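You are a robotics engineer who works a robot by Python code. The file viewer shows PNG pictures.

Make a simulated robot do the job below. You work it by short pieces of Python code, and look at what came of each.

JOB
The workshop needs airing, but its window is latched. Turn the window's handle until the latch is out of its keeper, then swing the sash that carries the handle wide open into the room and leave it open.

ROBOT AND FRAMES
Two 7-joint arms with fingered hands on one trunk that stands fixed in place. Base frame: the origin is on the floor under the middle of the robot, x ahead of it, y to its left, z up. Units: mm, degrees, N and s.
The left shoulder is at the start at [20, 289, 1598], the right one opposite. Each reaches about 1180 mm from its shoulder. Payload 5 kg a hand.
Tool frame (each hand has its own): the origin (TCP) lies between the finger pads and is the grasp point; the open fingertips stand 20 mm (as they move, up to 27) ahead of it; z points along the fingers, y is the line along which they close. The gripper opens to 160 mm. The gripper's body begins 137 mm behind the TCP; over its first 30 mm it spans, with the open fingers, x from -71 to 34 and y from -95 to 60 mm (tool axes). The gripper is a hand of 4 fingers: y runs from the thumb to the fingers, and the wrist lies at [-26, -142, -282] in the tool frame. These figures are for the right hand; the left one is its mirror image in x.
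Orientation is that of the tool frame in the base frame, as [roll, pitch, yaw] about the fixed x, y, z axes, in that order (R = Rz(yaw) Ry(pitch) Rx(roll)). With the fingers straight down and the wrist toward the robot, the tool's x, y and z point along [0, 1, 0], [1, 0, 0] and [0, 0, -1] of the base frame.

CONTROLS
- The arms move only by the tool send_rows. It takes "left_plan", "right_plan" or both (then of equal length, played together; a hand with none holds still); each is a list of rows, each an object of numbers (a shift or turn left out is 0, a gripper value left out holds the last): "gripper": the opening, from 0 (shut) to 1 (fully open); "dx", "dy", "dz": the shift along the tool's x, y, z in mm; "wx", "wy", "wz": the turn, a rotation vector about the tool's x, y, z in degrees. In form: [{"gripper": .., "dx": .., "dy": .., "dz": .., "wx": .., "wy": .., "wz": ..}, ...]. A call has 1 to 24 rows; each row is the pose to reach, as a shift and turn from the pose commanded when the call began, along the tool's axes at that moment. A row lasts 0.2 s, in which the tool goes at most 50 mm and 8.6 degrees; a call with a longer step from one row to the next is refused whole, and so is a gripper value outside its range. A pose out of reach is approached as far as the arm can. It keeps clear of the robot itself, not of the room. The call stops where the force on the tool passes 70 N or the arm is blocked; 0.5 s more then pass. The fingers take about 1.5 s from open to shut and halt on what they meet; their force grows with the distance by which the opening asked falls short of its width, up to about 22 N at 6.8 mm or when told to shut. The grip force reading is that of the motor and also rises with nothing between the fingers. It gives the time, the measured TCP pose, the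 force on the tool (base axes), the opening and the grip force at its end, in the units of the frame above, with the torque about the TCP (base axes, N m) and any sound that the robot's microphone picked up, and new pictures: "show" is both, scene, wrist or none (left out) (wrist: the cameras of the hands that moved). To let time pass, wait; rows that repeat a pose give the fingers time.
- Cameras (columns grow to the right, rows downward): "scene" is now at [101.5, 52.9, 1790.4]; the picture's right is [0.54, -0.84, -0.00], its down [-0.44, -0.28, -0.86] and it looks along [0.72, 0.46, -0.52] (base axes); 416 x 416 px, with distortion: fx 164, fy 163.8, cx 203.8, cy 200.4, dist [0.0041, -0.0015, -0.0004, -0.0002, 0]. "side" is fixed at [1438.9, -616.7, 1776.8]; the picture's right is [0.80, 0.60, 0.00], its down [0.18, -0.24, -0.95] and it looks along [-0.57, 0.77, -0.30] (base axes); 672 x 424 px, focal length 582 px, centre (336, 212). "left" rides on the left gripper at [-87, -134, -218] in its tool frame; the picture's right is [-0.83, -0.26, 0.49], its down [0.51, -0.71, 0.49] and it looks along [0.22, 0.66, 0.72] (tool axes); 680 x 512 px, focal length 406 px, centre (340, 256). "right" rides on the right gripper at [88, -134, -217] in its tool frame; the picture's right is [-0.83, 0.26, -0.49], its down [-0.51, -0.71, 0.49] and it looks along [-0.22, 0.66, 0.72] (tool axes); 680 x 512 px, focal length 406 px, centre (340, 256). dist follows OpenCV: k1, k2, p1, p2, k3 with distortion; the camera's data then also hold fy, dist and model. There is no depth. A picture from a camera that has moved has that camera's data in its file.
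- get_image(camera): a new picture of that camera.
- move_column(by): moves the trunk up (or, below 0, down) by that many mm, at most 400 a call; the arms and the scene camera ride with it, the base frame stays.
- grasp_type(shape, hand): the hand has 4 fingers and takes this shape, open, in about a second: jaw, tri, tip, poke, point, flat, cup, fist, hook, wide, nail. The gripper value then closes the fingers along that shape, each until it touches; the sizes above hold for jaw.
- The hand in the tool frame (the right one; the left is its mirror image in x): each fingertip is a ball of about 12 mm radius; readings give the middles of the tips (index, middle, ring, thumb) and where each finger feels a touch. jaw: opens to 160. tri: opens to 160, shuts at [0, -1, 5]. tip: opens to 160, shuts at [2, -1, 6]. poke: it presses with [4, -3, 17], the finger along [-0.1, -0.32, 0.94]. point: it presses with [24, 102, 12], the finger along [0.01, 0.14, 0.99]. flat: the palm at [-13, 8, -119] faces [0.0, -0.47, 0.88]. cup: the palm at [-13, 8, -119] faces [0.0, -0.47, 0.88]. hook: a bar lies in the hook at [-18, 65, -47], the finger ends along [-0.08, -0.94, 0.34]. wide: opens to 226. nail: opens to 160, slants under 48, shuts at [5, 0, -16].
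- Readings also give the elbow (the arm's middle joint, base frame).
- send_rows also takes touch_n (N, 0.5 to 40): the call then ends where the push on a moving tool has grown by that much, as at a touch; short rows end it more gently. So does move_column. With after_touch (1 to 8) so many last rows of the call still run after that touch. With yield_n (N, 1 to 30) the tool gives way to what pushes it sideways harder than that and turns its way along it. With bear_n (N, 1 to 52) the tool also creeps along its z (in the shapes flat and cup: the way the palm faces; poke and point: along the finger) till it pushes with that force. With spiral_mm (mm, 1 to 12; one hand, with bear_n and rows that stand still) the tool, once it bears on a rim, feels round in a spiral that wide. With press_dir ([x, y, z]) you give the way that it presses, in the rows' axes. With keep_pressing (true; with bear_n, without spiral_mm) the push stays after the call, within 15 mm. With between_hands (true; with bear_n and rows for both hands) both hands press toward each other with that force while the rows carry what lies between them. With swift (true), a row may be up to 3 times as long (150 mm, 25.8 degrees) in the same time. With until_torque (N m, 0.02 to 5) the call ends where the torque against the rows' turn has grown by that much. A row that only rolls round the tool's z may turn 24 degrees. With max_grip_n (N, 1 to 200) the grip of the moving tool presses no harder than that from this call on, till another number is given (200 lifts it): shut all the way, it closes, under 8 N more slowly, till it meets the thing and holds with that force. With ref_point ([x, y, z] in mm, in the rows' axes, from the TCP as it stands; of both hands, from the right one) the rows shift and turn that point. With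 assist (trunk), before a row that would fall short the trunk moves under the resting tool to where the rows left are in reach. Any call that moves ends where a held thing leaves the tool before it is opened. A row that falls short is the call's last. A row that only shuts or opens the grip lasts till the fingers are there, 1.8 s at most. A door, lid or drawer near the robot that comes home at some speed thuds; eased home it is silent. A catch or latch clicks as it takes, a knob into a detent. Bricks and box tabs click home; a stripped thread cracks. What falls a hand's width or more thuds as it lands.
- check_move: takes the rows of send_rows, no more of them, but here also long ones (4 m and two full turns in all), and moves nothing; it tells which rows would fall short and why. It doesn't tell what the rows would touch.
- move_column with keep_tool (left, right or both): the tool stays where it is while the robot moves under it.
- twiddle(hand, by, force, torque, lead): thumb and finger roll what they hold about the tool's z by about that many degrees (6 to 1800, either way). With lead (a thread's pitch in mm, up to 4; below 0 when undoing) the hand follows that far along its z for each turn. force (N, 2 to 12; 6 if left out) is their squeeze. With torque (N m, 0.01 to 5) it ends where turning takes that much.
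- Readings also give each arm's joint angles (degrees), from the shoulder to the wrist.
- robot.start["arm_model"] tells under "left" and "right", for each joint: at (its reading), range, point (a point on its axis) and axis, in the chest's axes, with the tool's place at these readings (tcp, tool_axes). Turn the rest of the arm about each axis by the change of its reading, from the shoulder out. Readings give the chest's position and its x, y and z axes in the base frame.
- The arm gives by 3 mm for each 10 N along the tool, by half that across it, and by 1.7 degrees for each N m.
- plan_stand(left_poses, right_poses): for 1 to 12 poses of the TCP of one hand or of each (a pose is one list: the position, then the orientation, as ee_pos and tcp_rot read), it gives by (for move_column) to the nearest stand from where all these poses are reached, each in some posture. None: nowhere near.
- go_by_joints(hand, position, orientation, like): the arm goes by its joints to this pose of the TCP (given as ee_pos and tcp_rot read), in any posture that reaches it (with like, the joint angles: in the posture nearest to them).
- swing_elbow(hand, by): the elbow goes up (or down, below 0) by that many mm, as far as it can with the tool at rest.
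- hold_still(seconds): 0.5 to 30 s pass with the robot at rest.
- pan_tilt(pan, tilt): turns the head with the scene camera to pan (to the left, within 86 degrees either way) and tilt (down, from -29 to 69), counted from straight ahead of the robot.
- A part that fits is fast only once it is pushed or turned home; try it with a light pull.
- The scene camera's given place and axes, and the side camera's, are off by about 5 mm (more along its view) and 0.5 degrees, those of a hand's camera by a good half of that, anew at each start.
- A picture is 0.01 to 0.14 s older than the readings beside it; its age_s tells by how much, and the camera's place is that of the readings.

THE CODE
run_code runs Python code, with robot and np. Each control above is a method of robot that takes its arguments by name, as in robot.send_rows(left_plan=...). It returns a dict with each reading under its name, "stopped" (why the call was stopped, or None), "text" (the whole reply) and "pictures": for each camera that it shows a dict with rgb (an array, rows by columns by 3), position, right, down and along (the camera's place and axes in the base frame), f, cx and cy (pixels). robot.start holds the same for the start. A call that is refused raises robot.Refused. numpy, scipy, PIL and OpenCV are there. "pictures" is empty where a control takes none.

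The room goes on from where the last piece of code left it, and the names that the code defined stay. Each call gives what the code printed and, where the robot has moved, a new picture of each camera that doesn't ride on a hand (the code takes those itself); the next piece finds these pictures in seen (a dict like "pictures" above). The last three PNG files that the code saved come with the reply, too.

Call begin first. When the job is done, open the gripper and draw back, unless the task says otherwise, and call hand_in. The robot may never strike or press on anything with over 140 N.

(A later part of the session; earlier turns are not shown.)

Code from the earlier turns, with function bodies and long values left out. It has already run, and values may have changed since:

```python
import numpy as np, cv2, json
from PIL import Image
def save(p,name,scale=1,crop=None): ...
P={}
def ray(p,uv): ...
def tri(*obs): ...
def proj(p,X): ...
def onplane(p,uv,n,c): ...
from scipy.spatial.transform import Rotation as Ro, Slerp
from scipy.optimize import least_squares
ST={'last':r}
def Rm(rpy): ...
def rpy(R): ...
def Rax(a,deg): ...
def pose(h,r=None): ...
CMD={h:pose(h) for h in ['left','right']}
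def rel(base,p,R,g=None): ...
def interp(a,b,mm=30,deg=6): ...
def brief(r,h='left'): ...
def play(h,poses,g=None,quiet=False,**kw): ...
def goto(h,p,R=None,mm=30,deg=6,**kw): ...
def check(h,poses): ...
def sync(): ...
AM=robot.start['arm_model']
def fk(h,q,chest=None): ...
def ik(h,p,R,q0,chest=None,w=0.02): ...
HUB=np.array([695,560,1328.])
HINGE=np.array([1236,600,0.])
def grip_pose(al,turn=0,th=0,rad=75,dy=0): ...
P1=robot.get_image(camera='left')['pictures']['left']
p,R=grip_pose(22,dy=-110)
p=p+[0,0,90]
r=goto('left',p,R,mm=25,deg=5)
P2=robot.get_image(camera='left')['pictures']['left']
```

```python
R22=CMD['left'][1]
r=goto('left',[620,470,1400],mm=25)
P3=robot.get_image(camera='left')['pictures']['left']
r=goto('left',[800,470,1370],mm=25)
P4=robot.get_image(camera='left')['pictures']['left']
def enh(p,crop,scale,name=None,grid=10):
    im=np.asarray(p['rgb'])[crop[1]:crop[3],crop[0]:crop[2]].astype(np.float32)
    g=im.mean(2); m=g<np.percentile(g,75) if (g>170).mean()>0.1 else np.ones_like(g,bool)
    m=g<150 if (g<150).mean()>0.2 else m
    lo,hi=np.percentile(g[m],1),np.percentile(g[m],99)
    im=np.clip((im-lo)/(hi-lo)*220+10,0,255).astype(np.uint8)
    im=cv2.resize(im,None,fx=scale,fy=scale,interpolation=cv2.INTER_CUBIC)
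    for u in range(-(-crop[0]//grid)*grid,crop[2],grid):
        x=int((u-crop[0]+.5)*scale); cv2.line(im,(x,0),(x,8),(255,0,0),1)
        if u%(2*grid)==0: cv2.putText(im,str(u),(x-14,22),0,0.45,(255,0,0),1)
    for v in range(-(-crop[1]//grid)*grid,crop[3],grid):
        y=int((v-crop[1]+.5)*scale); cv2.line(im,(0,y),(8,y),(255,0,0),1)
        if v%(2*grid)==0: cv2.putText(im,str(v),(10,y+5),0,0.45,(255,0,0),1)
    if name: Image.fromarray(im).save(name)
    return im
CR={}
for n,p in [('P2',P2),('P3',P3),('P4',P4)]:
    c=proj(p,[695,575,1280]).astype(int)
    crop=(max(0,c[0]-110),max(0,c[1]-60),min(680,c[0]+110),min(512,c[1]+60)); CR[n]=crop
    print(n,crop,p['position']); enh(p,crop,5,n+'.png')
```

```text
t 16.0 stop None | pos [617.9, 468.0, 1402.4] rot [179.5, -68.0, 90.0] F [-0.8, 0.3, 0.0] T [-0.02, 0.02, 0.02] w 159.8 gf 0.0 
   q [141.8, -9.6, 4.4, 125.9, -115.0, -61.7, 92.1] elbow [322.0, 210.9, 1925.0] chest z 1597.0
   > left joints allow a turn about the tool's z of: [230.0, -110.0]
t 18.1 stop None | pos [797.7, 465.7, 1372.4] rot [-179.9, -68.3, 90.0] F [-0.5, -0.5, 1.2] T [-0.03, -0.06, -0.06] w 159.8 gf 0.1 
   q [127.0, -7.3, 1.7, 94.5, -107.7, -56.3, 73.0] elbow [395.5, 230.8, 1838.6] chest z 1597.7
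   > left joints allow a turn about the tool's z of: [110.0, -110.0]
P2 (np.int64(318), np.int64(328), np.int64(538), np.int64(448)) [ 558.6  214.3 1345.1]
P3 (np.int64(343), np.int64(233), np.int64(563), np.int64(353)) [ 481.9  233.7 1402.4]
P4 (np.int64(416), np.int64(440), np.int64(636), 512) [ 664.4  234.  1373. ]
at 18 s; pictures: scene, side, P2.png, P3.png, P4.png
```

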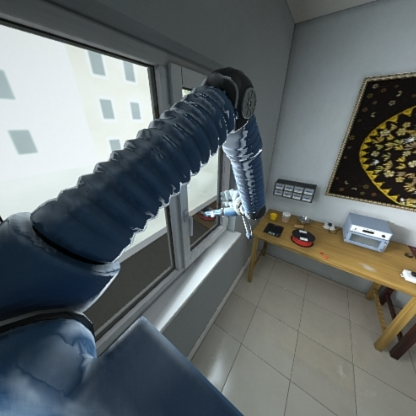

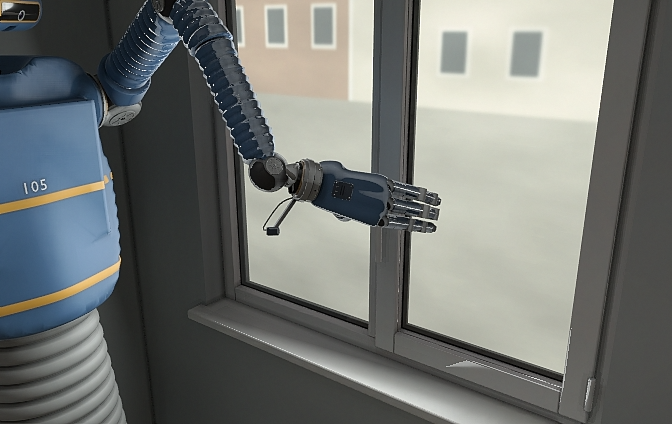

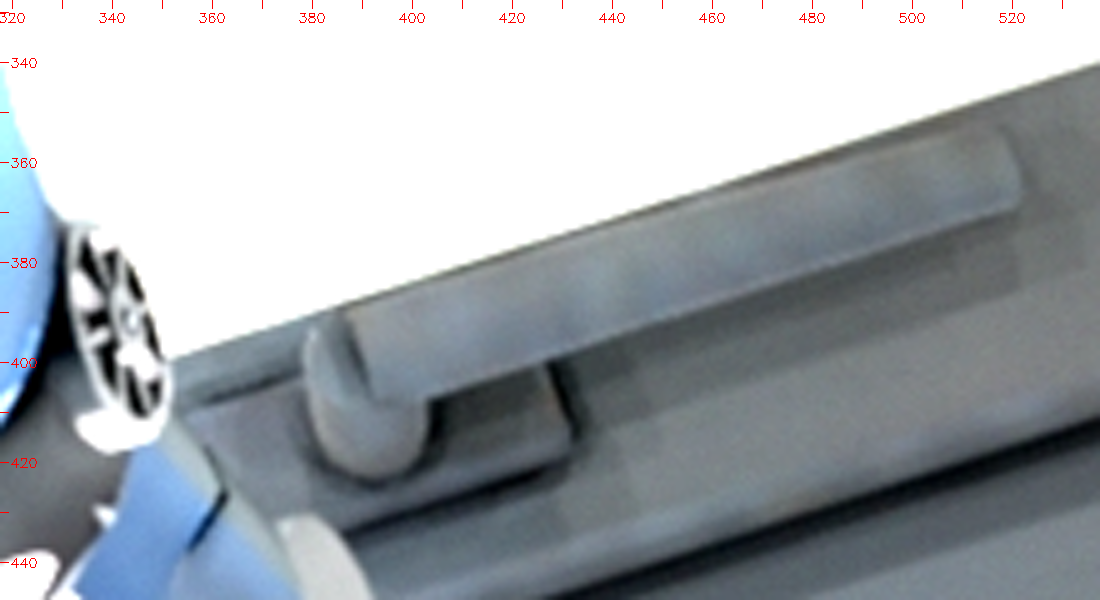

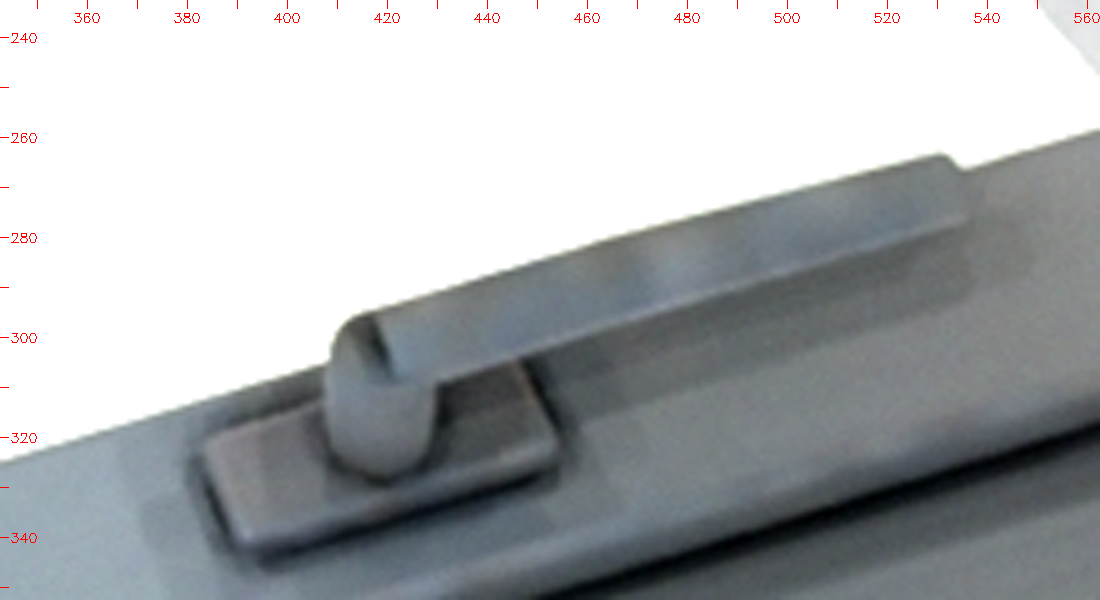

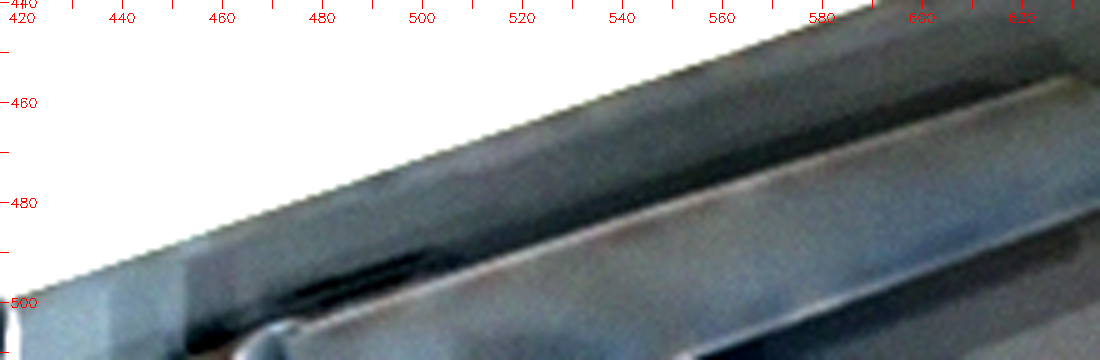

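```python
print('lever top FR',tri((P2,(386.5,390)),(P3,(418,295.3)),(P4,(476,505.5))))
print('lever top BL',tri((P2,(392,407.5)),(P3,(421.5,309))))
print('lever tip FR',tri((P2,(516,352.5)),(P3,(531,263)),(P4,(630,454.5))))
print('lever tip BL',tri((P2,(521,369)),(P3,(536,276))))
print('plate BLfront',tri((P2,(431,416)),(P3,(453.5,322))))
print('neck top end',tri((P2,(379.5,398)),(P3,(410,301)),(P4,(463,511))))
for uv in [(383,321),(392.5,340.5),(453.5,322)]: print('plate',onplane(P3,uv,[0,1,0],600))
for n,p in [('P2',P2),('P3',P3),('P4',P4)]:
    c=proj(p,[1236,600,1015]).astype(int)
    crop=(max(0,c[0]-60),max(0,c[1]-50),min(680,c[0]+90),min(512,c[1]+60))
    print(n,crop); enh(p,crop,6,n+'.png')
```

```text
lever top FR (array([ 701.6,  568.3, 1315.6]), [1.4, 1.3, 0.2])
lever top BL (array([ 688.5,  574.5, 1316.4]), [0.4, 0.4])
lever tip FR (array([ 700.3,  573. , 1194.7]), [1.9, 1.0, 2.9])
lever tip BL (array([ 686.3,  575.9, 1196. ]), [0.4, 0.4])
plate BLfront (array([ 682.7,  608.9, 1282.5]), [0.5, 0.5])
neck top end (array([ 701.2,  575.3, 1323.8]), [0.8, 0.9, 0.6])
plate [ 703.6  600.  1352.1]
plate [ 678.9  600.  1350.5]
plate [ 678.3  600.  1285.8]
P2 (np.int64(386), np.int64(32), np.int64(536), np.int64(142))
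P3 (np.int64(398), 0, np.int64(548), np.int64(110))
P4 (np.int64(428), np.int64(40), np.int64(578), np.int64(150))
at 18 s; pictures: P2.png, P3.png, P4.png
```

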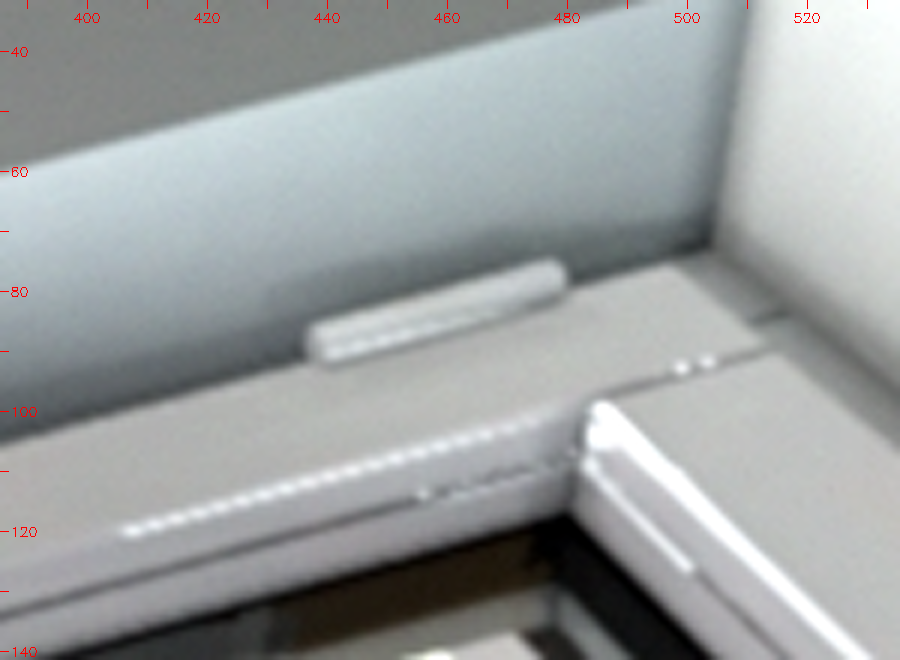

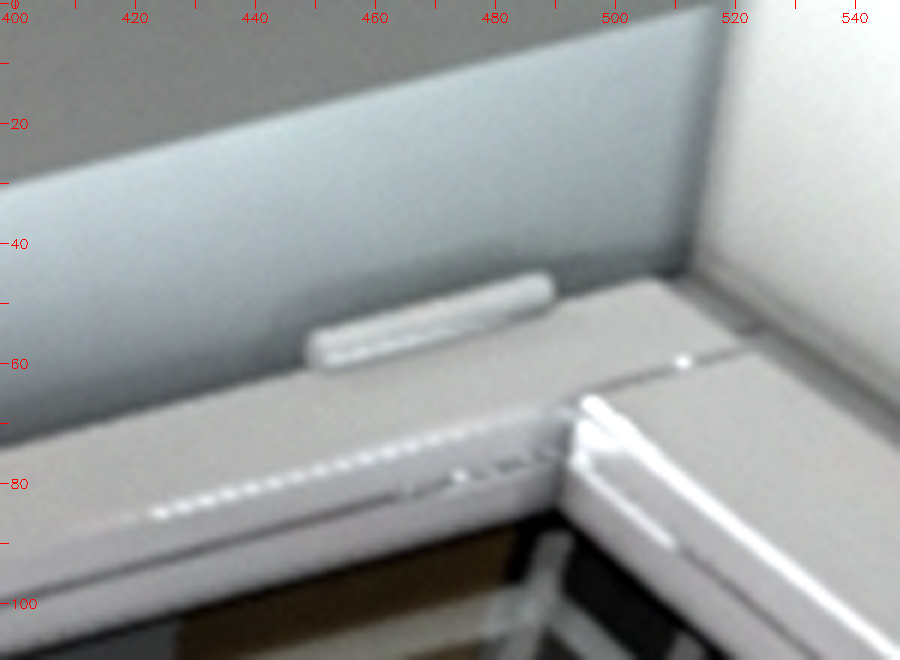

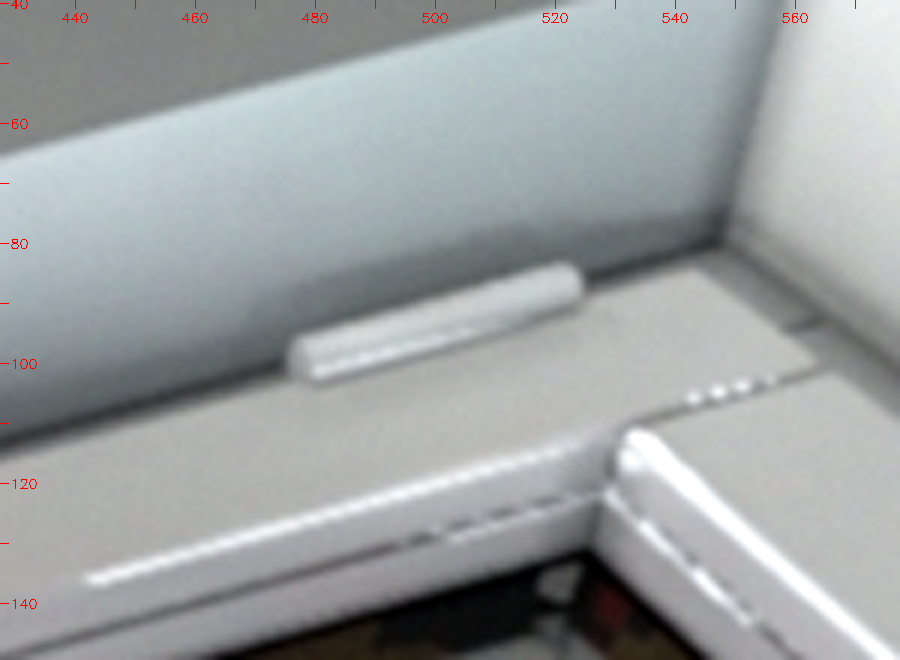

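```python
print('hinge',tri((P2,(458.5,83.5)),(P3,(469,53)),(P4,(500,93))))
print('hinge+side',tri((P2,(458.5,83.5)),(P3,(469,53)),(P4,(500,93)),(P['left'],(349,216)),(P['side'],(590,394.5))))
print('lever top w/first view',tri((P2,(386.5,390)),(P3,(418,295.3)),(P4,(476,505.5)),(P['left'],(381,340.5))))
print('tip w/ side',tri((P2,(518,359)),(P3,(533.5,268)),(P['left'],(413.5,376)),(P['side'],(379.4,262))))
r=goto('left',[695,440,1280],mm=25)
for s in ['tri','tip','jaw']:
    r=robot.grasp_type(shape=s,hand='left'); ST['last']=r
    print(s,r['left_fingertips'],r['left_gripper_width'])
    r=play('left',[CMD['left']],g=0.12,quiet=True)
    print('  at .12',r['left_fingertips'],r['left_gripper_width'])
    r=play('left',[CMD['left']],g=0.4,quiet=True)
    print('  at .4',r['left_fingertips'],r['left_gripper_width'])
brief(r)
P5=robot.get_image(camera='left')['pictures']['left']; save(P5,'l.png',1.5)
```

```text
hinge (array([1243.5,  614.5,  987.3]), [1.9, 0.9, 1.7])
hinge+side (array([1229.3,  606.6,  999.2]), [5.9, 2.8, 1.6, 4.8, 6.9])
lever top w/first view (array([ 698.7,  561.1, 1316.5]), [1.2, 2.4, 1.9, 1.3])
tip w/ side (array([ 693.4,  570.3, 1198. ]), [2.4, 1.6, 2.8, 6.2])
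t 19.9 stop None | pos [692.3, 438.5, 1282.2] rot [179.2, -68.4, 90.4] F [0.7, 0.1, -0.3] T [-0.04, 0.05, 0.01] w 159.8 gf 0.0 
   q [122.7, -9.2, 5.7, 108.6, -114.4, -67.0, 91.2] elbow [412.2, 215.2, 1806.9] chest z 1598.5
   > left joints allow a turn about the tool's z of: [170.0, -130.0]
tri [[-14.4, 90.5, 4.7], [15.2, 92.1, 5.6], [45.0, -11.3, -83.5], [-0.1, -93.1, 2.5]] 157.5
  at .12 [[-14.4, 19.0, 5.3], [15.8, 19.8, 5.1], [45.1, -10.9, -89.5], [-0.1, -19.2, 3.0]] 18.5
  at .4 [[-15.0, 43.7, 6.1], [15.7, 44.3, 5.7], [45.0, -11.0, -87.0], [0.2, -44.9, 5.3]] 61.2
tip [[-1.8, 86.9, 6.4], [16.7, -5.6, -70.6], [45.0, -11.0, -87.0], [-1.6, -89.6, 3.7]] 148.4
  at .12 [[-3.1, 21.5, 7.5], [16.4, -6.4, -73.4], [45.0, -11.0, -87.0], [0.0, -23.6, 5.0]] 16.7
  at .4 [[-0.1, 43.8, 7.2], [16.0, -4.6, -74.4], [45.0, -11.0, -87.0], [0.4, -45.8, 4.6]] 60.7
jaw [[-9.8, 89.6, 6.1], [19.8, 87.1, 7.2], [49.9, 80.5, 2.7], [-1.1, -89.6, 4.0]] 149.7
  at .12 [[-11.2, 20.3, 7.4], [18.9, 21.5, 6.4], [48.3, 22.8, 0.1], [0.0, -22.1, 4.3]] 17.9
  at .4 [[-11.6, 43.9, 7.3], [18.5, 44.2, 6.1], [48.0, 45.3, 0.5], [0.1, -45.7, 5.5]] 61.5
t 34.8 stop None | pos [692.3, 438.1, 1282.5] rot [179.9, -68.3, 89.8] F [-0.8, 0.4, -0.3] T [0.0, 0.0, 0.02] w 61.5 gf 0.1 
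   q [122.8, -9.1, 5.8, 108.5, -114.1, -66.9, 90.8] elbow [412.5, 214.9, 1809.2] chest z 1598.5
   > left joints allow a turn about the tool's z of: [170.0, -130.0]
at 35 s; pictures: scene, side, l.png
```

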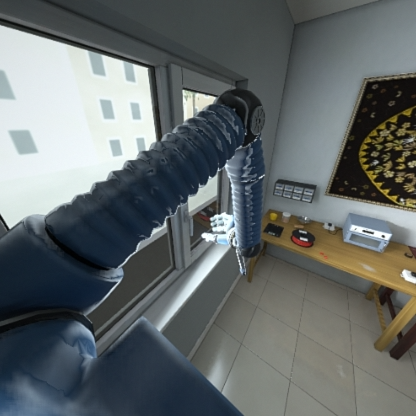

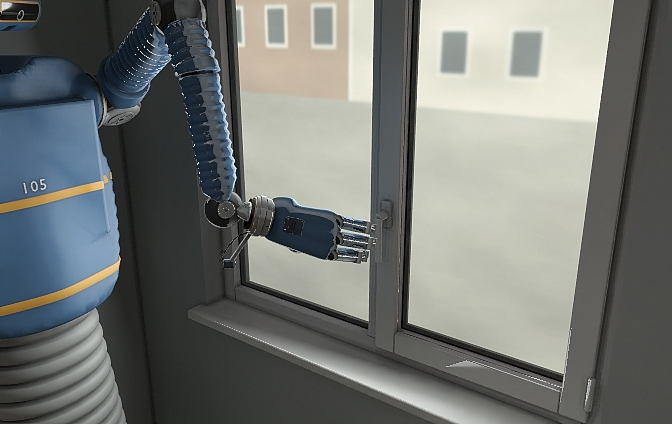

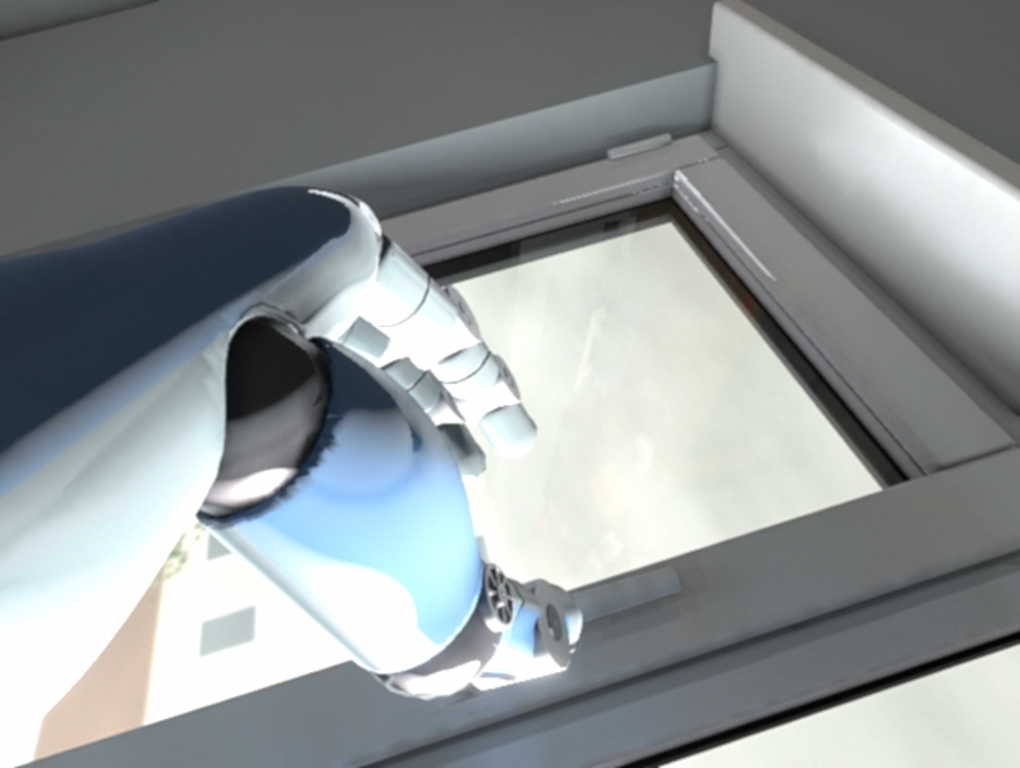

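```python
HUB=np.array([692.5,573,1317.]); HINGE=np.array([1233,607,0.])
for ch in [1400,1300,1200]:
    print('chest',ch); q=r['left_joint angles']
    for c in np.linspace(1598,ch,5): q,e,pts=ik('left',*CMD['left'],q,c)
    for tu,th in [(0,0),(45,0),(90,0),(90,10),(90,20),(90,25),(90,30)]:
        p,R=grip_pose(20,tu,th,rad=82); q,e,pts=ik('left',p,R,q,ch)
        print(tu,th,q,round(e,1),'elbow',pts[3],'wrist',pts[5])
def aslist(pr): return [float(x) for x in np.r_[pr[0],rpy(pr[1])]]
print(robot.plan_stand(left_poses=[aslist(grip_pose(20,tu,th,rad=82)) for tu,th in [(0,0),(45,0),(90,0),(90,10),(90,20)]])['text'])
```

```text
chest 1400
0 0 [ 138.5    3.8   -1.7  112.9 -123.7  -59.3   79.5] 0.0 elbow [ 340.7  312.6 1713.7] wrist [ 550.   317.2 1356.2]
45 0 [ 124.6    4.    -1.1  107.  -135.4  -91.9  123.5] 0.0 elbow [ 406.2  313.8 1627.1] wrist [ 564.   317.1 1244.1]
90 0 [ 111.5    1.4   -2.7   86.5 -124.1 -113.   155.8] 0.0 elbow [ 448.   294.8 1533.8] wrist [ 653.3  317.1 1174.6]
90 10 [ 106.8   -9.4   -4.9   73.2 -108.9 -113.   143.5] 0.0 elbow [ 452.1  212.1 1496.8] wrist [ 712.4  220.8 1174.6]
90 20 [  95.9  -17.9  -16.    47.9  -96.3 -113.   123.1] 0.0 elbow [ 449.   154.3 1413. ] wrist [ 787.3  136.3 1174.6]
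90 25 [  80.5  -16.7  -35.4   15.3  -87.  -113.   100.8] 0.1 elbow [ 442.9  173.8 1302.2] wrist [ 829.9   99.3 1174.6]
90 30 [  78.2  -17.4  -43.6    9.2  -81.1 -112.9   93.5] 34.4 elbow [ 438.9  172.  1288.4] wrist [ 826.4   69.7 1183.3]
chest 1300
0 0 [ 149.3    6.2    0.   112.8 -118.1  -56.7   66.5] 0.0 elbow [ 276.2  329.9 1666.9] wrist [ 550.   317.2 1356.2]
45 0 [ 136.2    7.3    1.2  110.3 -137.5  -88.9  114.7] 0.0 elbow [ 351.2  337.7 1598.9] wrist [ 564.   317.1 1244.1]
90 0 [ 122.5    5.     0.9   92.1 -130.8 -113.   148.4] 0.0 elbow [ 413.7  320.3 1512.6] wrist [ 653.3  317.1 1174.6]
90 10 [ 117.5   -7.    -0.8   79.2 -114.5 -113.   138.2] 0.0 elbow [ 428.9  228.  1476.7] wrist [ 712.4  220.9 1174.6]
90 20 [ 107.6  -16.5   -9.    56.  -102.4 -113.   120.4] 0.0 elbow [ 439.9  160.5 1399. ] wrist [ 787.3  136.3 1174.6]
90 25 [  97.4  -18.7  -18.8   35.1  -97.8 -113.   105.6] 0.0 elbow [ 447.1  149.7 1324.5] wrist [ 830.    99.3 1174.6]
90 30 [  85.5  -16.4  -25.9    9.2  -99.8 -112.5   87.5] 20.6 elbow [ 449.   171.5 1236.9] wrist [ 845.8   68.8 1176.5]
chest 1200
0 0 [ 158.1    8.7    2.3  109.5 -110.5  -55.4   51.3] 0.0 elbow [ 216.3  347.7 1599.9] wrist [ 550.   317.2 1356.2]
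45 0 [ 146.6   11.2    4.1  110.6 -138.5  -85.   103.8] 0.0 elbow [ 289.5  365.7 1550.5] wrist [ 564.   317.1 1244. ]
90 0 [ 132.1   11.2    7.    94.5 -140.6 -113.   136.7] 0.0 elbow [ 368.5  364.6 1471.7] wrist [ 653.2  317.1 1174.6]
90 10 [ 126.8   -3.     4.4   81.7 -122.1 -113.   129.9] 0.0 elbow [ 397.6  255.5 1441.7] wrist [ 712.4  220.9 1174.6]
90 20 [ 116.8  -13.5   -2.3   59.2 -110.4 -113.   114.3] 0.0 elbow [ 423.2  178.9 1367.5] wrist [ 787.3  136.3 1174.6]
90 25 [ 107.6  -16.4   -8.3   40.2 -108.  -113.   101.2] 0.0 elbow [ 439.9  160.9 1299.6] wrist [ 830.1   99.3 1174.6]
90 30 [  92.5  -15.6  -14.9    9.3 -111.6 -110.2   81.5] 14.4 elbow [ 453.6  171.3 1187.4] wrist [ 854.7   68.5 1173.7]
by: -400.0
at 35 s; pictures: scene, side
```

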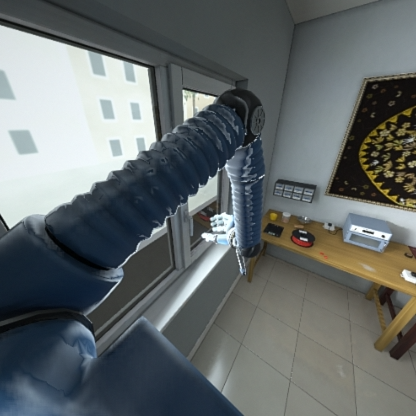

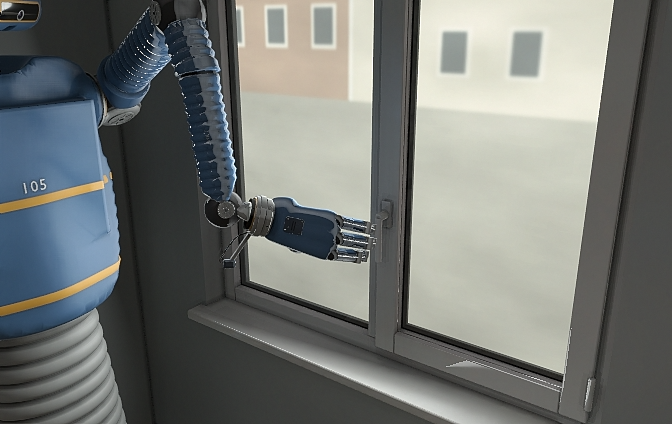

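```python
r=robot.grasp_type(shape='tri',hand='left'); ST['last']=r
r=robot.move_column(by=-280,keep_tool='left'); ST['last']=r; brief(r); brief(r,'right'); sync()
r=goto('left',*grip_pose(20,rad=82,dy=-70),mm=20,g=0.45)
seq=[grip_pose(20,tu,th,rad=82) for tu,th in [(0,0),(15,0),(30,0),(45,0),(60,0),(75,0),(90,0),(90,5),(90,10),(90,15),(90,20),(90,25)]]
check('left',seq)
P6=robot.get_image(camera='left')['pictures']['left']; save(P6,'l.png',1.5)
```

```text
t 40.5 stop None | pos [694.0, 437.7, 1284.2] rot [179.9, -68.3, 89.8] F [-0.4, -0.7, 0.3] T [-0.02, -0.02, 0.0] w 151.0 gf 0.1 
   q [153.6, -3.8, 10.4, 112.1, -100.8, -59.6, 61.0] elbow [247.6, 251.3, 1704.5] chest z 1318.8
t 40.5 stop None | pos [557.0, -432.4, 1171.5] rot [-180.0, 0.1, 90.0] F [0.2, -0.2, 0.0] T [0.0, -0.02, -0.01] w 160.1 gf 0.0 
   q [153.6, 78.3, 42.0, 127.5, 80.3, 69.4, -131.3] elbow [92.8, -724.4, 1409.4] chest z 1318.8
t 42.0 stop None | pos [690.3, 503.8, 1234.1] rot [179.1, -69.9, 90.8] F [0.0, -1.0, -0.2] T [0.03, 0.01, -0.01] w 75.5 gf 0.0 
   q [148.7, -1.6, 4.1, 114.8, -111.2, -58.7, 69.9] elbow [283.0, 272.1, 1681.8] chest z 1317.1
   > left joints allow a turn about the tool's z of: [200.0, -150.0]
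every row is in reach
left fingertips at the last pose, as now bent (base frame): [[845.0, 391.0, 1365.0], [815.0, 389.0, 1366.0], [794.0, 293.0, 1305.0], [830.0, 389.0, 1265.0]]
at 42 s; pictures: scene, side, l.png
```

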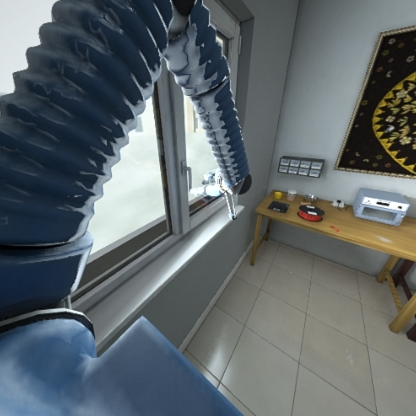

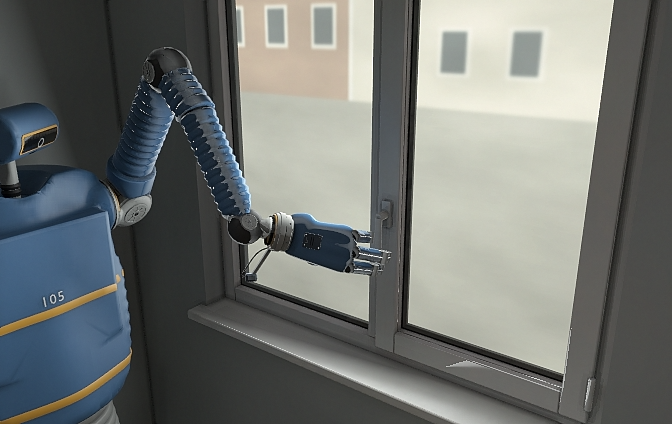

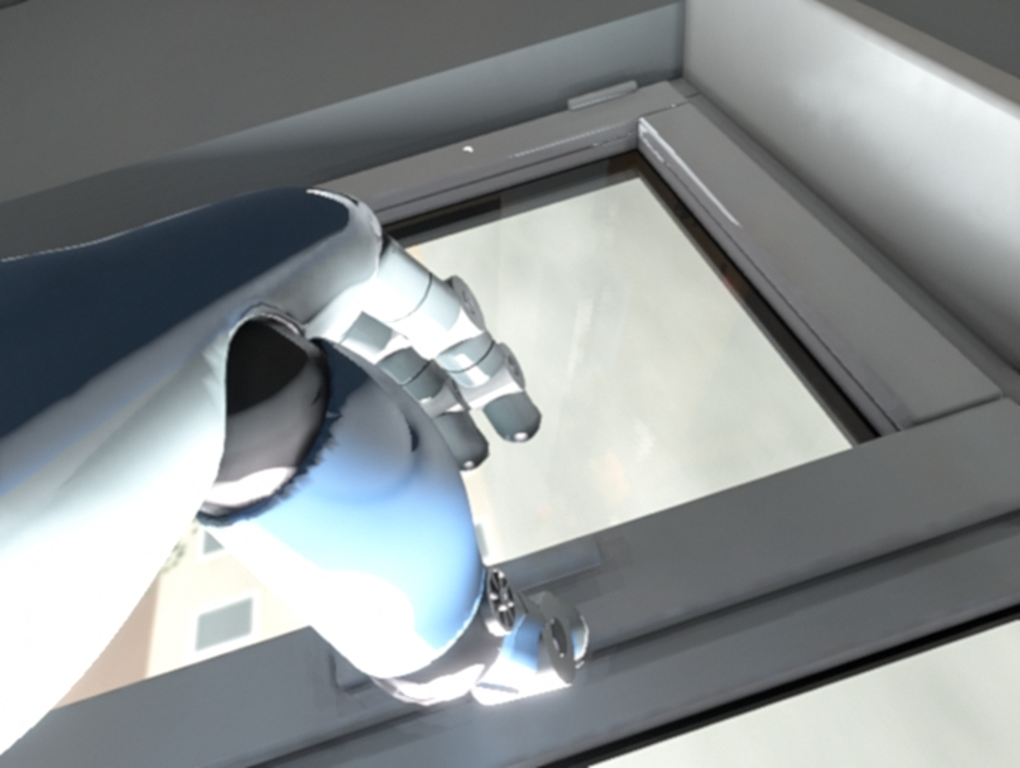

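```python
print('tip check',proj(P6,[700.3,568,1196])*1.5,proj(P6,[686,574,1196])*1.5)
r=goto('left',*grip_pose(20,rad=82),mm=6,touch_n=5)
P7=robot.get_image(camera='left')['pictures']['left']; save(P7,'l.png',3,(260,230,500,480))
S=robot.get_image(camera='side')['pictures']['side']; save(S,'s.png',5,(310,170,450,300))
```

```text
tip check [592.6 531.8] [602.9 561.1]
t 45.2 stop None | pos [689.6, 573.9, 1232.4] rot [179.5, -69.7, 90.4] F [0.3, -0.1, -0.1] T [-0.03, 0.01, 0.01] w 71.3 gf 0.1 
   q [148.8, 3.6, -1.5, 115.0, -119.0, -56.0, 71.4] elbow [278.3, 317.3, 1680.1] chest z 1318.1
   > left joints allow a turn about the tool's z of: [200.0, -130.0]
at 45 s; pictures: scene, side, l.png, s.png
```

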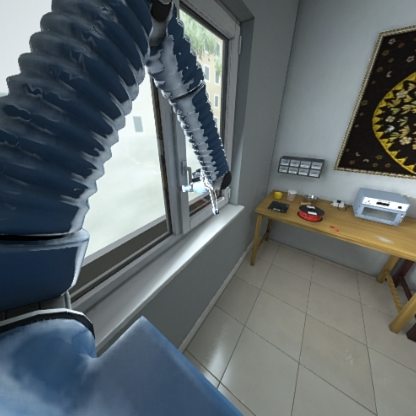

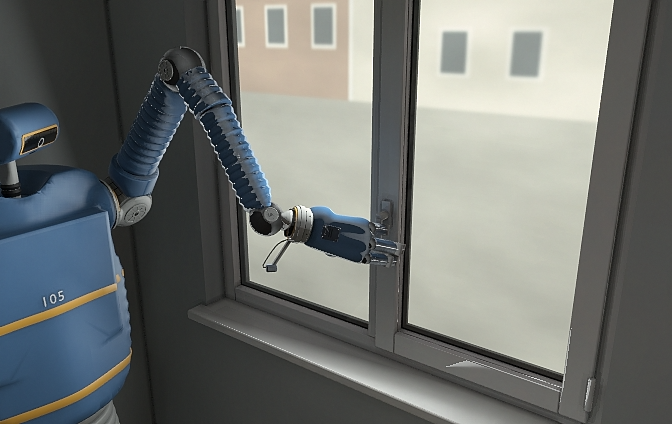

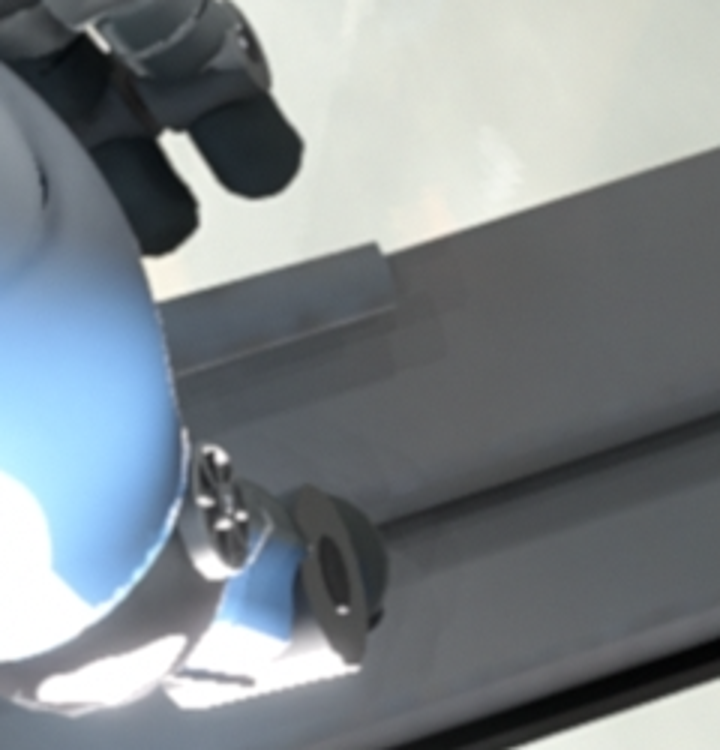

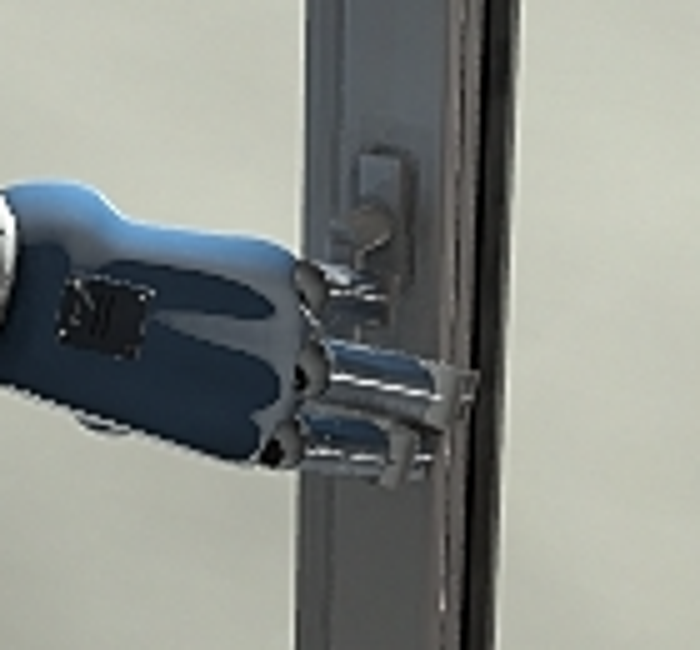

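```python
print('tip FR',tri((P2,(516,352.5)),(P3,(531,263)),(P4,(630,454.5)),(P7,(385,310.7))))
print('tip BL',tri((P2,(521,369)),(P3,(536,276)),(P7,(392,332))))
r=goto('left',CMD['left'][0]+[1.5,0,1],mm=3,quiet=True)
r=play('left',[CMD['left']]*2,g=0.25,quiet=True)
r=play('left',[CMD['left']]*3,g=0.0)
print(r['text'])
P7=robot.get_image(camera='left')['pictures']['left']; save(P7,'l.png',3,(260,230,500,480))
```

```text
tip FR (array([ 700.3,  571.9, 1195.1]), [1.9, 0.8, 3.0, 1.0])
tip BL (array([ 686.9,  576.7, 1195.5]), [0.5, 0.3, 0.4])
t 49.8 stop None | pos [691.5, 573.7, 1233.5] rot [179.1, -69.7, 90.8] F [0.6, 1.1, -0.3] T [-0.06, -0.02, -0.01] w 11.1 gf 22.4 
   q [148.8, 3.7, -1.5, 114.7, -118.9, -55.8, 71.2] elbow [279.4, 318.9, 1682.1] chest z 1318.1
   > left_touch: [[-16.7, 10.3, 5.0], [12.6, 8.6, -1.1], -, [-0.7, -7.0, -0.4]]
   > left joints allow a turn about the tool's z of: [200.0, -130.0]
clock: 49.8
left_ee_pos: [691.5, 573.7, 1233.5]
left_tcp_rot: [179.1, -69.7, 90.8]
left_contact_force: [0.6, 1.1, -0.3]
left_mean force: [0.61, 0.55, -0.03]
left_wrist_torque: [-0.06, -0.02, -0.01]
left_gripper_width: 11.1
left_finger_force: 22.4
left_shape: tri
left_fingertips: [[-14.8, 20.6, 6.3], [16.4, 13.7, 5.3], [45.0, -7.8, -101.3], [-0.3, -16.1, 4.1]]
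left_touch: [[-16.7, 10.3, 5.0], [12.6, 8.6, -1.1], -, [-0.7, -7.0, -0.4]]
left_joint angles: [148.8, 3.7, -1.5, 114.7, -118.9, -55.8, 71.2]
left_elbow: [279.4, 318.9, 1682.1]
right_ee_pos: [557.6, -432.5, 1170.8]
right_tcp_rot: [-180.0, 0.1, 90.0]
right_contact_force: [-1.2, 0.1, 0.3]
right_mean force: [-0.02, -0.07, 0.01]
right_wrist_torque: [0.01, -0.01, 0.03]
right_gripper_width: 160.1
right_finger_force: 0.1
right_shape: jaw
right_fingertips: [[11.6, 91.0, 4.4], [-19.1, 92.7, 5.8], [-48.6, 92.3, -0.4], [-0.8, -93.0, 3.0]]
right_joint angles: [153.6, 78.5, 42.0, 127.4, 80.3, 69.5, -131.5]
right_elbow: [94.1, -723.5, 1406.3]
left joints allow a turn about the tool's z of: [200.0, -130.0]
trunk travel left (down, up): [-320.0, 370.0]
chest position: [7.6, -1.9, 1318.1]
chest axes: [[1.0, 0.0, -0.0063], [0.0, 1.0, 0.0014], [0.0063, -0.0014, 1.0]]
head pan, tilt: [35.0, 24.9]
at 50 s; pictures: scene, side, l.png
```

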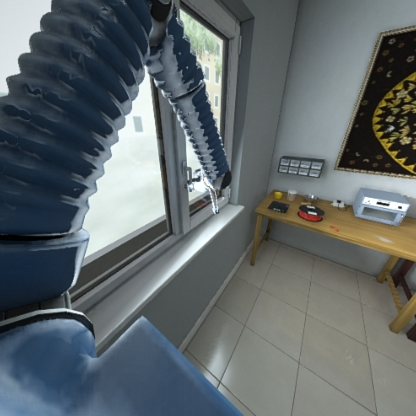

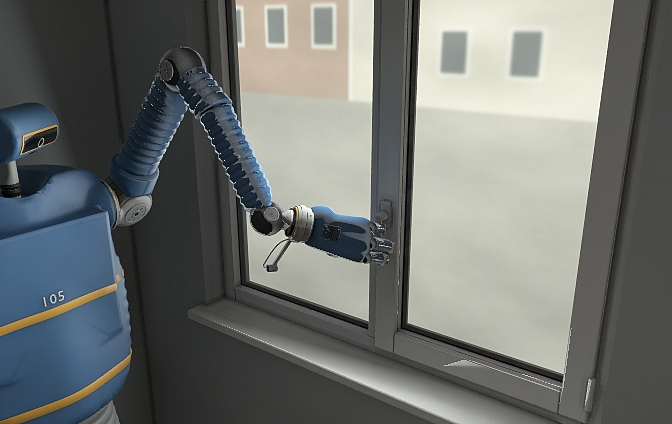

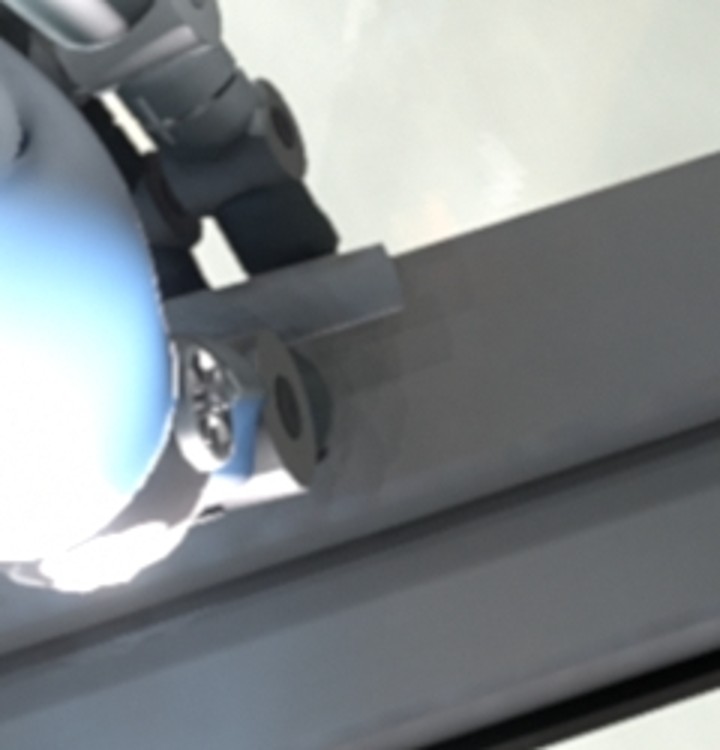

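```python
G0=(CMD['left'][0].copy(),CMD['left'][1].copy())
def hp(turn,th=0,G=None):
    p,R=G or G0
    T=Rax([0,-1,0],turn); p=HUB+T@(p-HUB); R=T@R
    S=Rax([0,0,1],th); return HINGE+S@(p-HINGE),S@R
for a in [(2,4),(6,8),(10,12)]:
    r=play('left',[hp(t) for t in a],touch_n=12)
    if r['stopped']: break
P8=robot.get_image(camera='left')['pictures']['left']; save(P8,'l.png',3,(260,230,500,480))
```

```text
t 50.6 stop None | pos [693.3, 574.1, 1233.8] rot [169.2, -69.0, 100.4] F [-8.9, -0.1, -0.5] T [-0.09, 0.08, 0.05] w 10.6 gf 22.6 
   q [148.1, 3.9, -1.5, 115.2, -121.4, -58.0, 76.2] elbow [286.3, 321.8, 1680.6] chest z 1317.8
   > left_touch: [[-14.8, 7.8, 4.2], [12.8, 7.3, -2.7], -, [-1.0, -7.1, -0.3]]
   > left joints allow a turn about the tool's z of: [210.0, -180.0]
t 51.6 stop None | pos [697.0, 575.5, 1233.5] rot [158.5, -68.5, 110.5] F [-18.9, 2.9, -0.5] T [0.01, 0.05, -0.03] w 10.0 gf 22.3 
   q [146.9, 3.9, -1.5, 115.7, -124.4, -60.9, 81.6] elbow [292.6, 321.4, 1674.2] chest z 1316.5
   > left_touch: [[-13.9, 4.1, 1.6], [13.7, 3.7, -3.6], -, [-0.6, -10.8, -0.9]]
   > left joints allow a turn about the tool's z of: [210.0, -120.0]
t 52.6 stop None | pos [700.2, 577.1, 1232.7] rot [149.3, -66.6, 119.2] F [-25.7, 2.5, 0.3] T [-0.05, 0.09, -0.06] w 9.7 gf 22.1 
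   q [145.9, 4.1, -1.5, 116.0, -126.7, -63.8, 86.6] elbow [297.6, 322.7, 1669.1] chest z 1318.0
   > left_touch: [[-12.5, 0.3, 0.7], [14.7, 1.8, -4.4], -, [0.2, -14.1, -2.5]]
   > left joints allow a turn about the tool's z of: [40.0, -110.0]
at 53 s; pictures: scene, side, l.png
```

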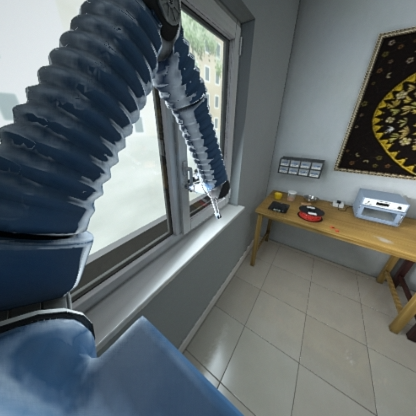

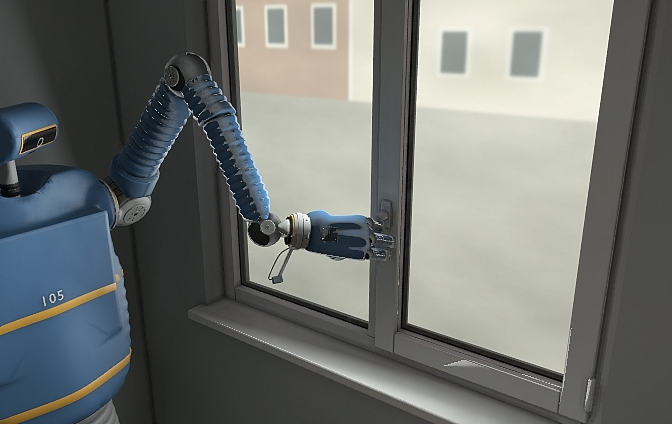

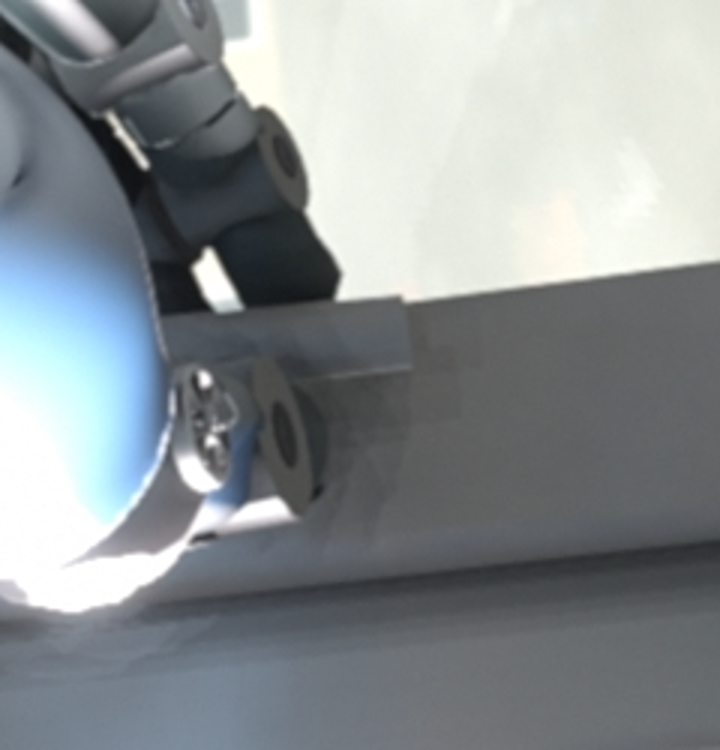

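```python
r=play('left',[hp(t) for t in (9,6,3,0)])
for a in [(-2,-4),(-6,-8),(-10,-12)]:
    r=play('left',[hp(t) for t in a],touch_n=12)
    if r['stopped']: break
P8=robot.get_image(camera='left')['pictures']['left']; save(P8,'l.png',3,(260,230,500,480))
```

```text
t 54.0 stop None | pos [699.2, 576.7, 1235.5] rot [179.2, -70.0, 90.4] F [-10.5, 11.3, -4.7] T [0.02, -0.07, -0.17] w 8.9 gf 22.0 
   q [148.3, 3.6, -1.7, 113.7, -119.2, -55.5, 70.7] elbow [287.5, 316.8, 1677.0] chest z 1318.2
   > left_touch: [[-14.8, 4.5, 1.6], [12.9, 1.4, -3.7], -, [-2.9, -11.9, -2.2]]
   > left joints allow a turn about the tool's z of: [200.0, -130.0]
t 55.0 stop None | pos [696.0, 576.5, 1236.3] rot [-170.0, -69.6, 80.3] F [-1.1, 13.8, -6.2] T [-0.04, -0.18, -0.12] w 8.9 gf 22.4 
   q [149.0, 3.3, -1.8, 112.8, -115.6, -53.1, 64.9] elbow [280.2, 314.8, 1684.8] chest z 1318.4
   > left_touch: [[-16.2, 7.3, 1.4], [12.1, 1.5, -4.2], -, [-3.2, -9.0, -1.8]]
   > left joints allow a turn about the tool's z of: [190.0, -140.0]
t 55.9 stop None | pos [693.8, 576.5, 1236.9] rot [-160.3, -68.8, 71.3] F [7.8, 13.4, -5.4] T [-0.04, -0.29, -0.05] w 8.3 gf 21.8 
   q [149.6, 3.1, -2.0, 111.9, -111.9, -51.1, 59.0] elbow [278.4, 314.0, 1684.8] chest z 1318.0
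   > left_touch: [[-17.0, 11.0, 3.0], [11.8, 4.1, -3.4], -, [-3.0, -7.7, -2.5]]
   > left joints allow a turn about the tool's z of: [190.0, -190.0]
t 56.8 stop None | pos [689.8, 576.5, 1239.6] rot [-150.2, -67.4, 61.7] F [13.3, 14.8, -5.2] T [-0.07, -0.38, 0.03] w 9.0 gf 22.2 
   q [150.2, 2.9, -2.0, 111.0, -107.6, -49.5, 52.2] elbow [273.7, 310.9, 1685.8] chest z 1317.4
   > left_touch: [[-19.4, 16.1, 3.6], [10.9, 7.8, -3.3], -, [-2.7, -3.2, -1.8]]
   > left joints allow a turn about the tool's z of: [180.0, -190.0]
at 57 s; pictures: scene, side, l.png
```

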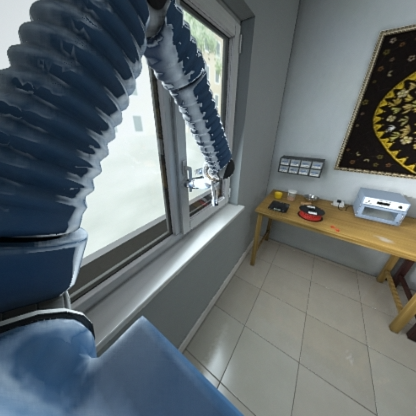

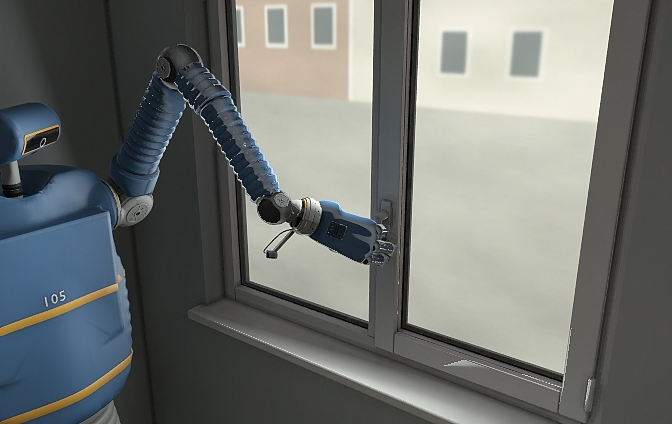

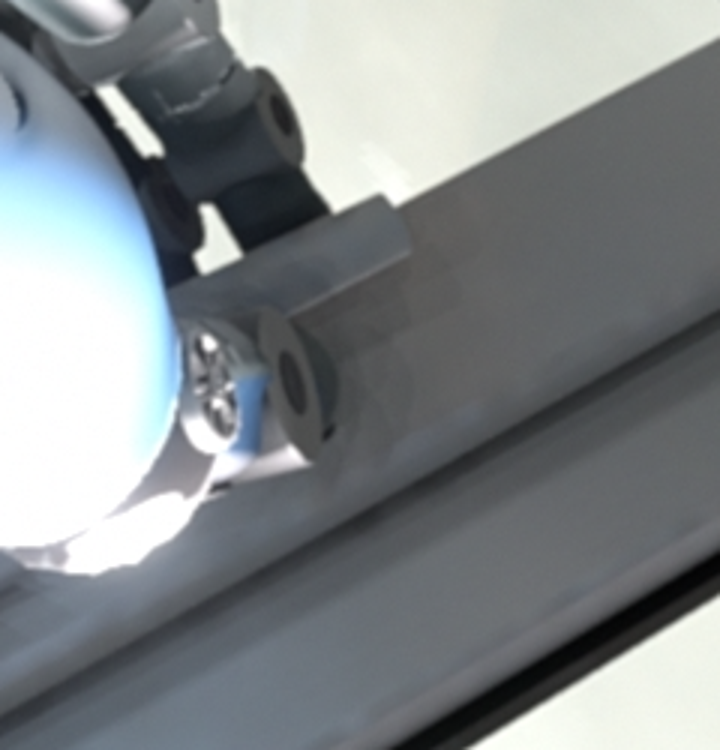

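```python
print('tip FR now',onplane(P8,(387.3,294.5),[0,1,0],571.9),'BL',onplane(P8,(396.7,312),[0,1,0],576.7))
print('CMD',CMD['left'][0],rpy(CMD['left'][1]))
r=robot.hold_still(seconds=1.5); ST['last']=r; brief(r); print(r['left_mean force'],r['left_fingertips'])
save(robot.get_image(camera='side')['pictures']['side'],'s.png',5,(310,170,450,300))
save(robot.get_image(camera='scene')['pictures']['scene'],'sc.png',8,(150,130,250,230))
```

```text
tip FR now [ 700.6  571.9 1194.2] BL [ 688.1  576.7 1194.8]
CMD [ 689.8  576.5 1239.6] [-150.2  -67.4   61.7]
t 58.3 stop None | pos [689.6, 576.5, 1239.7] rot [-150.2, -67.4, 61.8] F [12.5, 15.2, -4.4] T [-0.02, -0.41, 0.03] w 8.9 gf 22.2 
   q [150.2, 2.8, -2.0, 111.0, -107.6, -49.5, 52.3] elbow [274.8, 310.8, 1693.2] chest z 1317.4
   > left_touch: [[-19.2, 16.7, 5.2], [11.8, 7.6, -2.7], -, [-3.2, -1.3, -2.1]]
[12.87, 14.61, -4.37] [[-17.1, 25.2, 7.7], [15.5, 11.7, 5.7], [45.9, -7.1, -103.7], [-2.8, -12.4, 3.4]]
at 58 s; pictures: scene, side, s.png, sc.png
```

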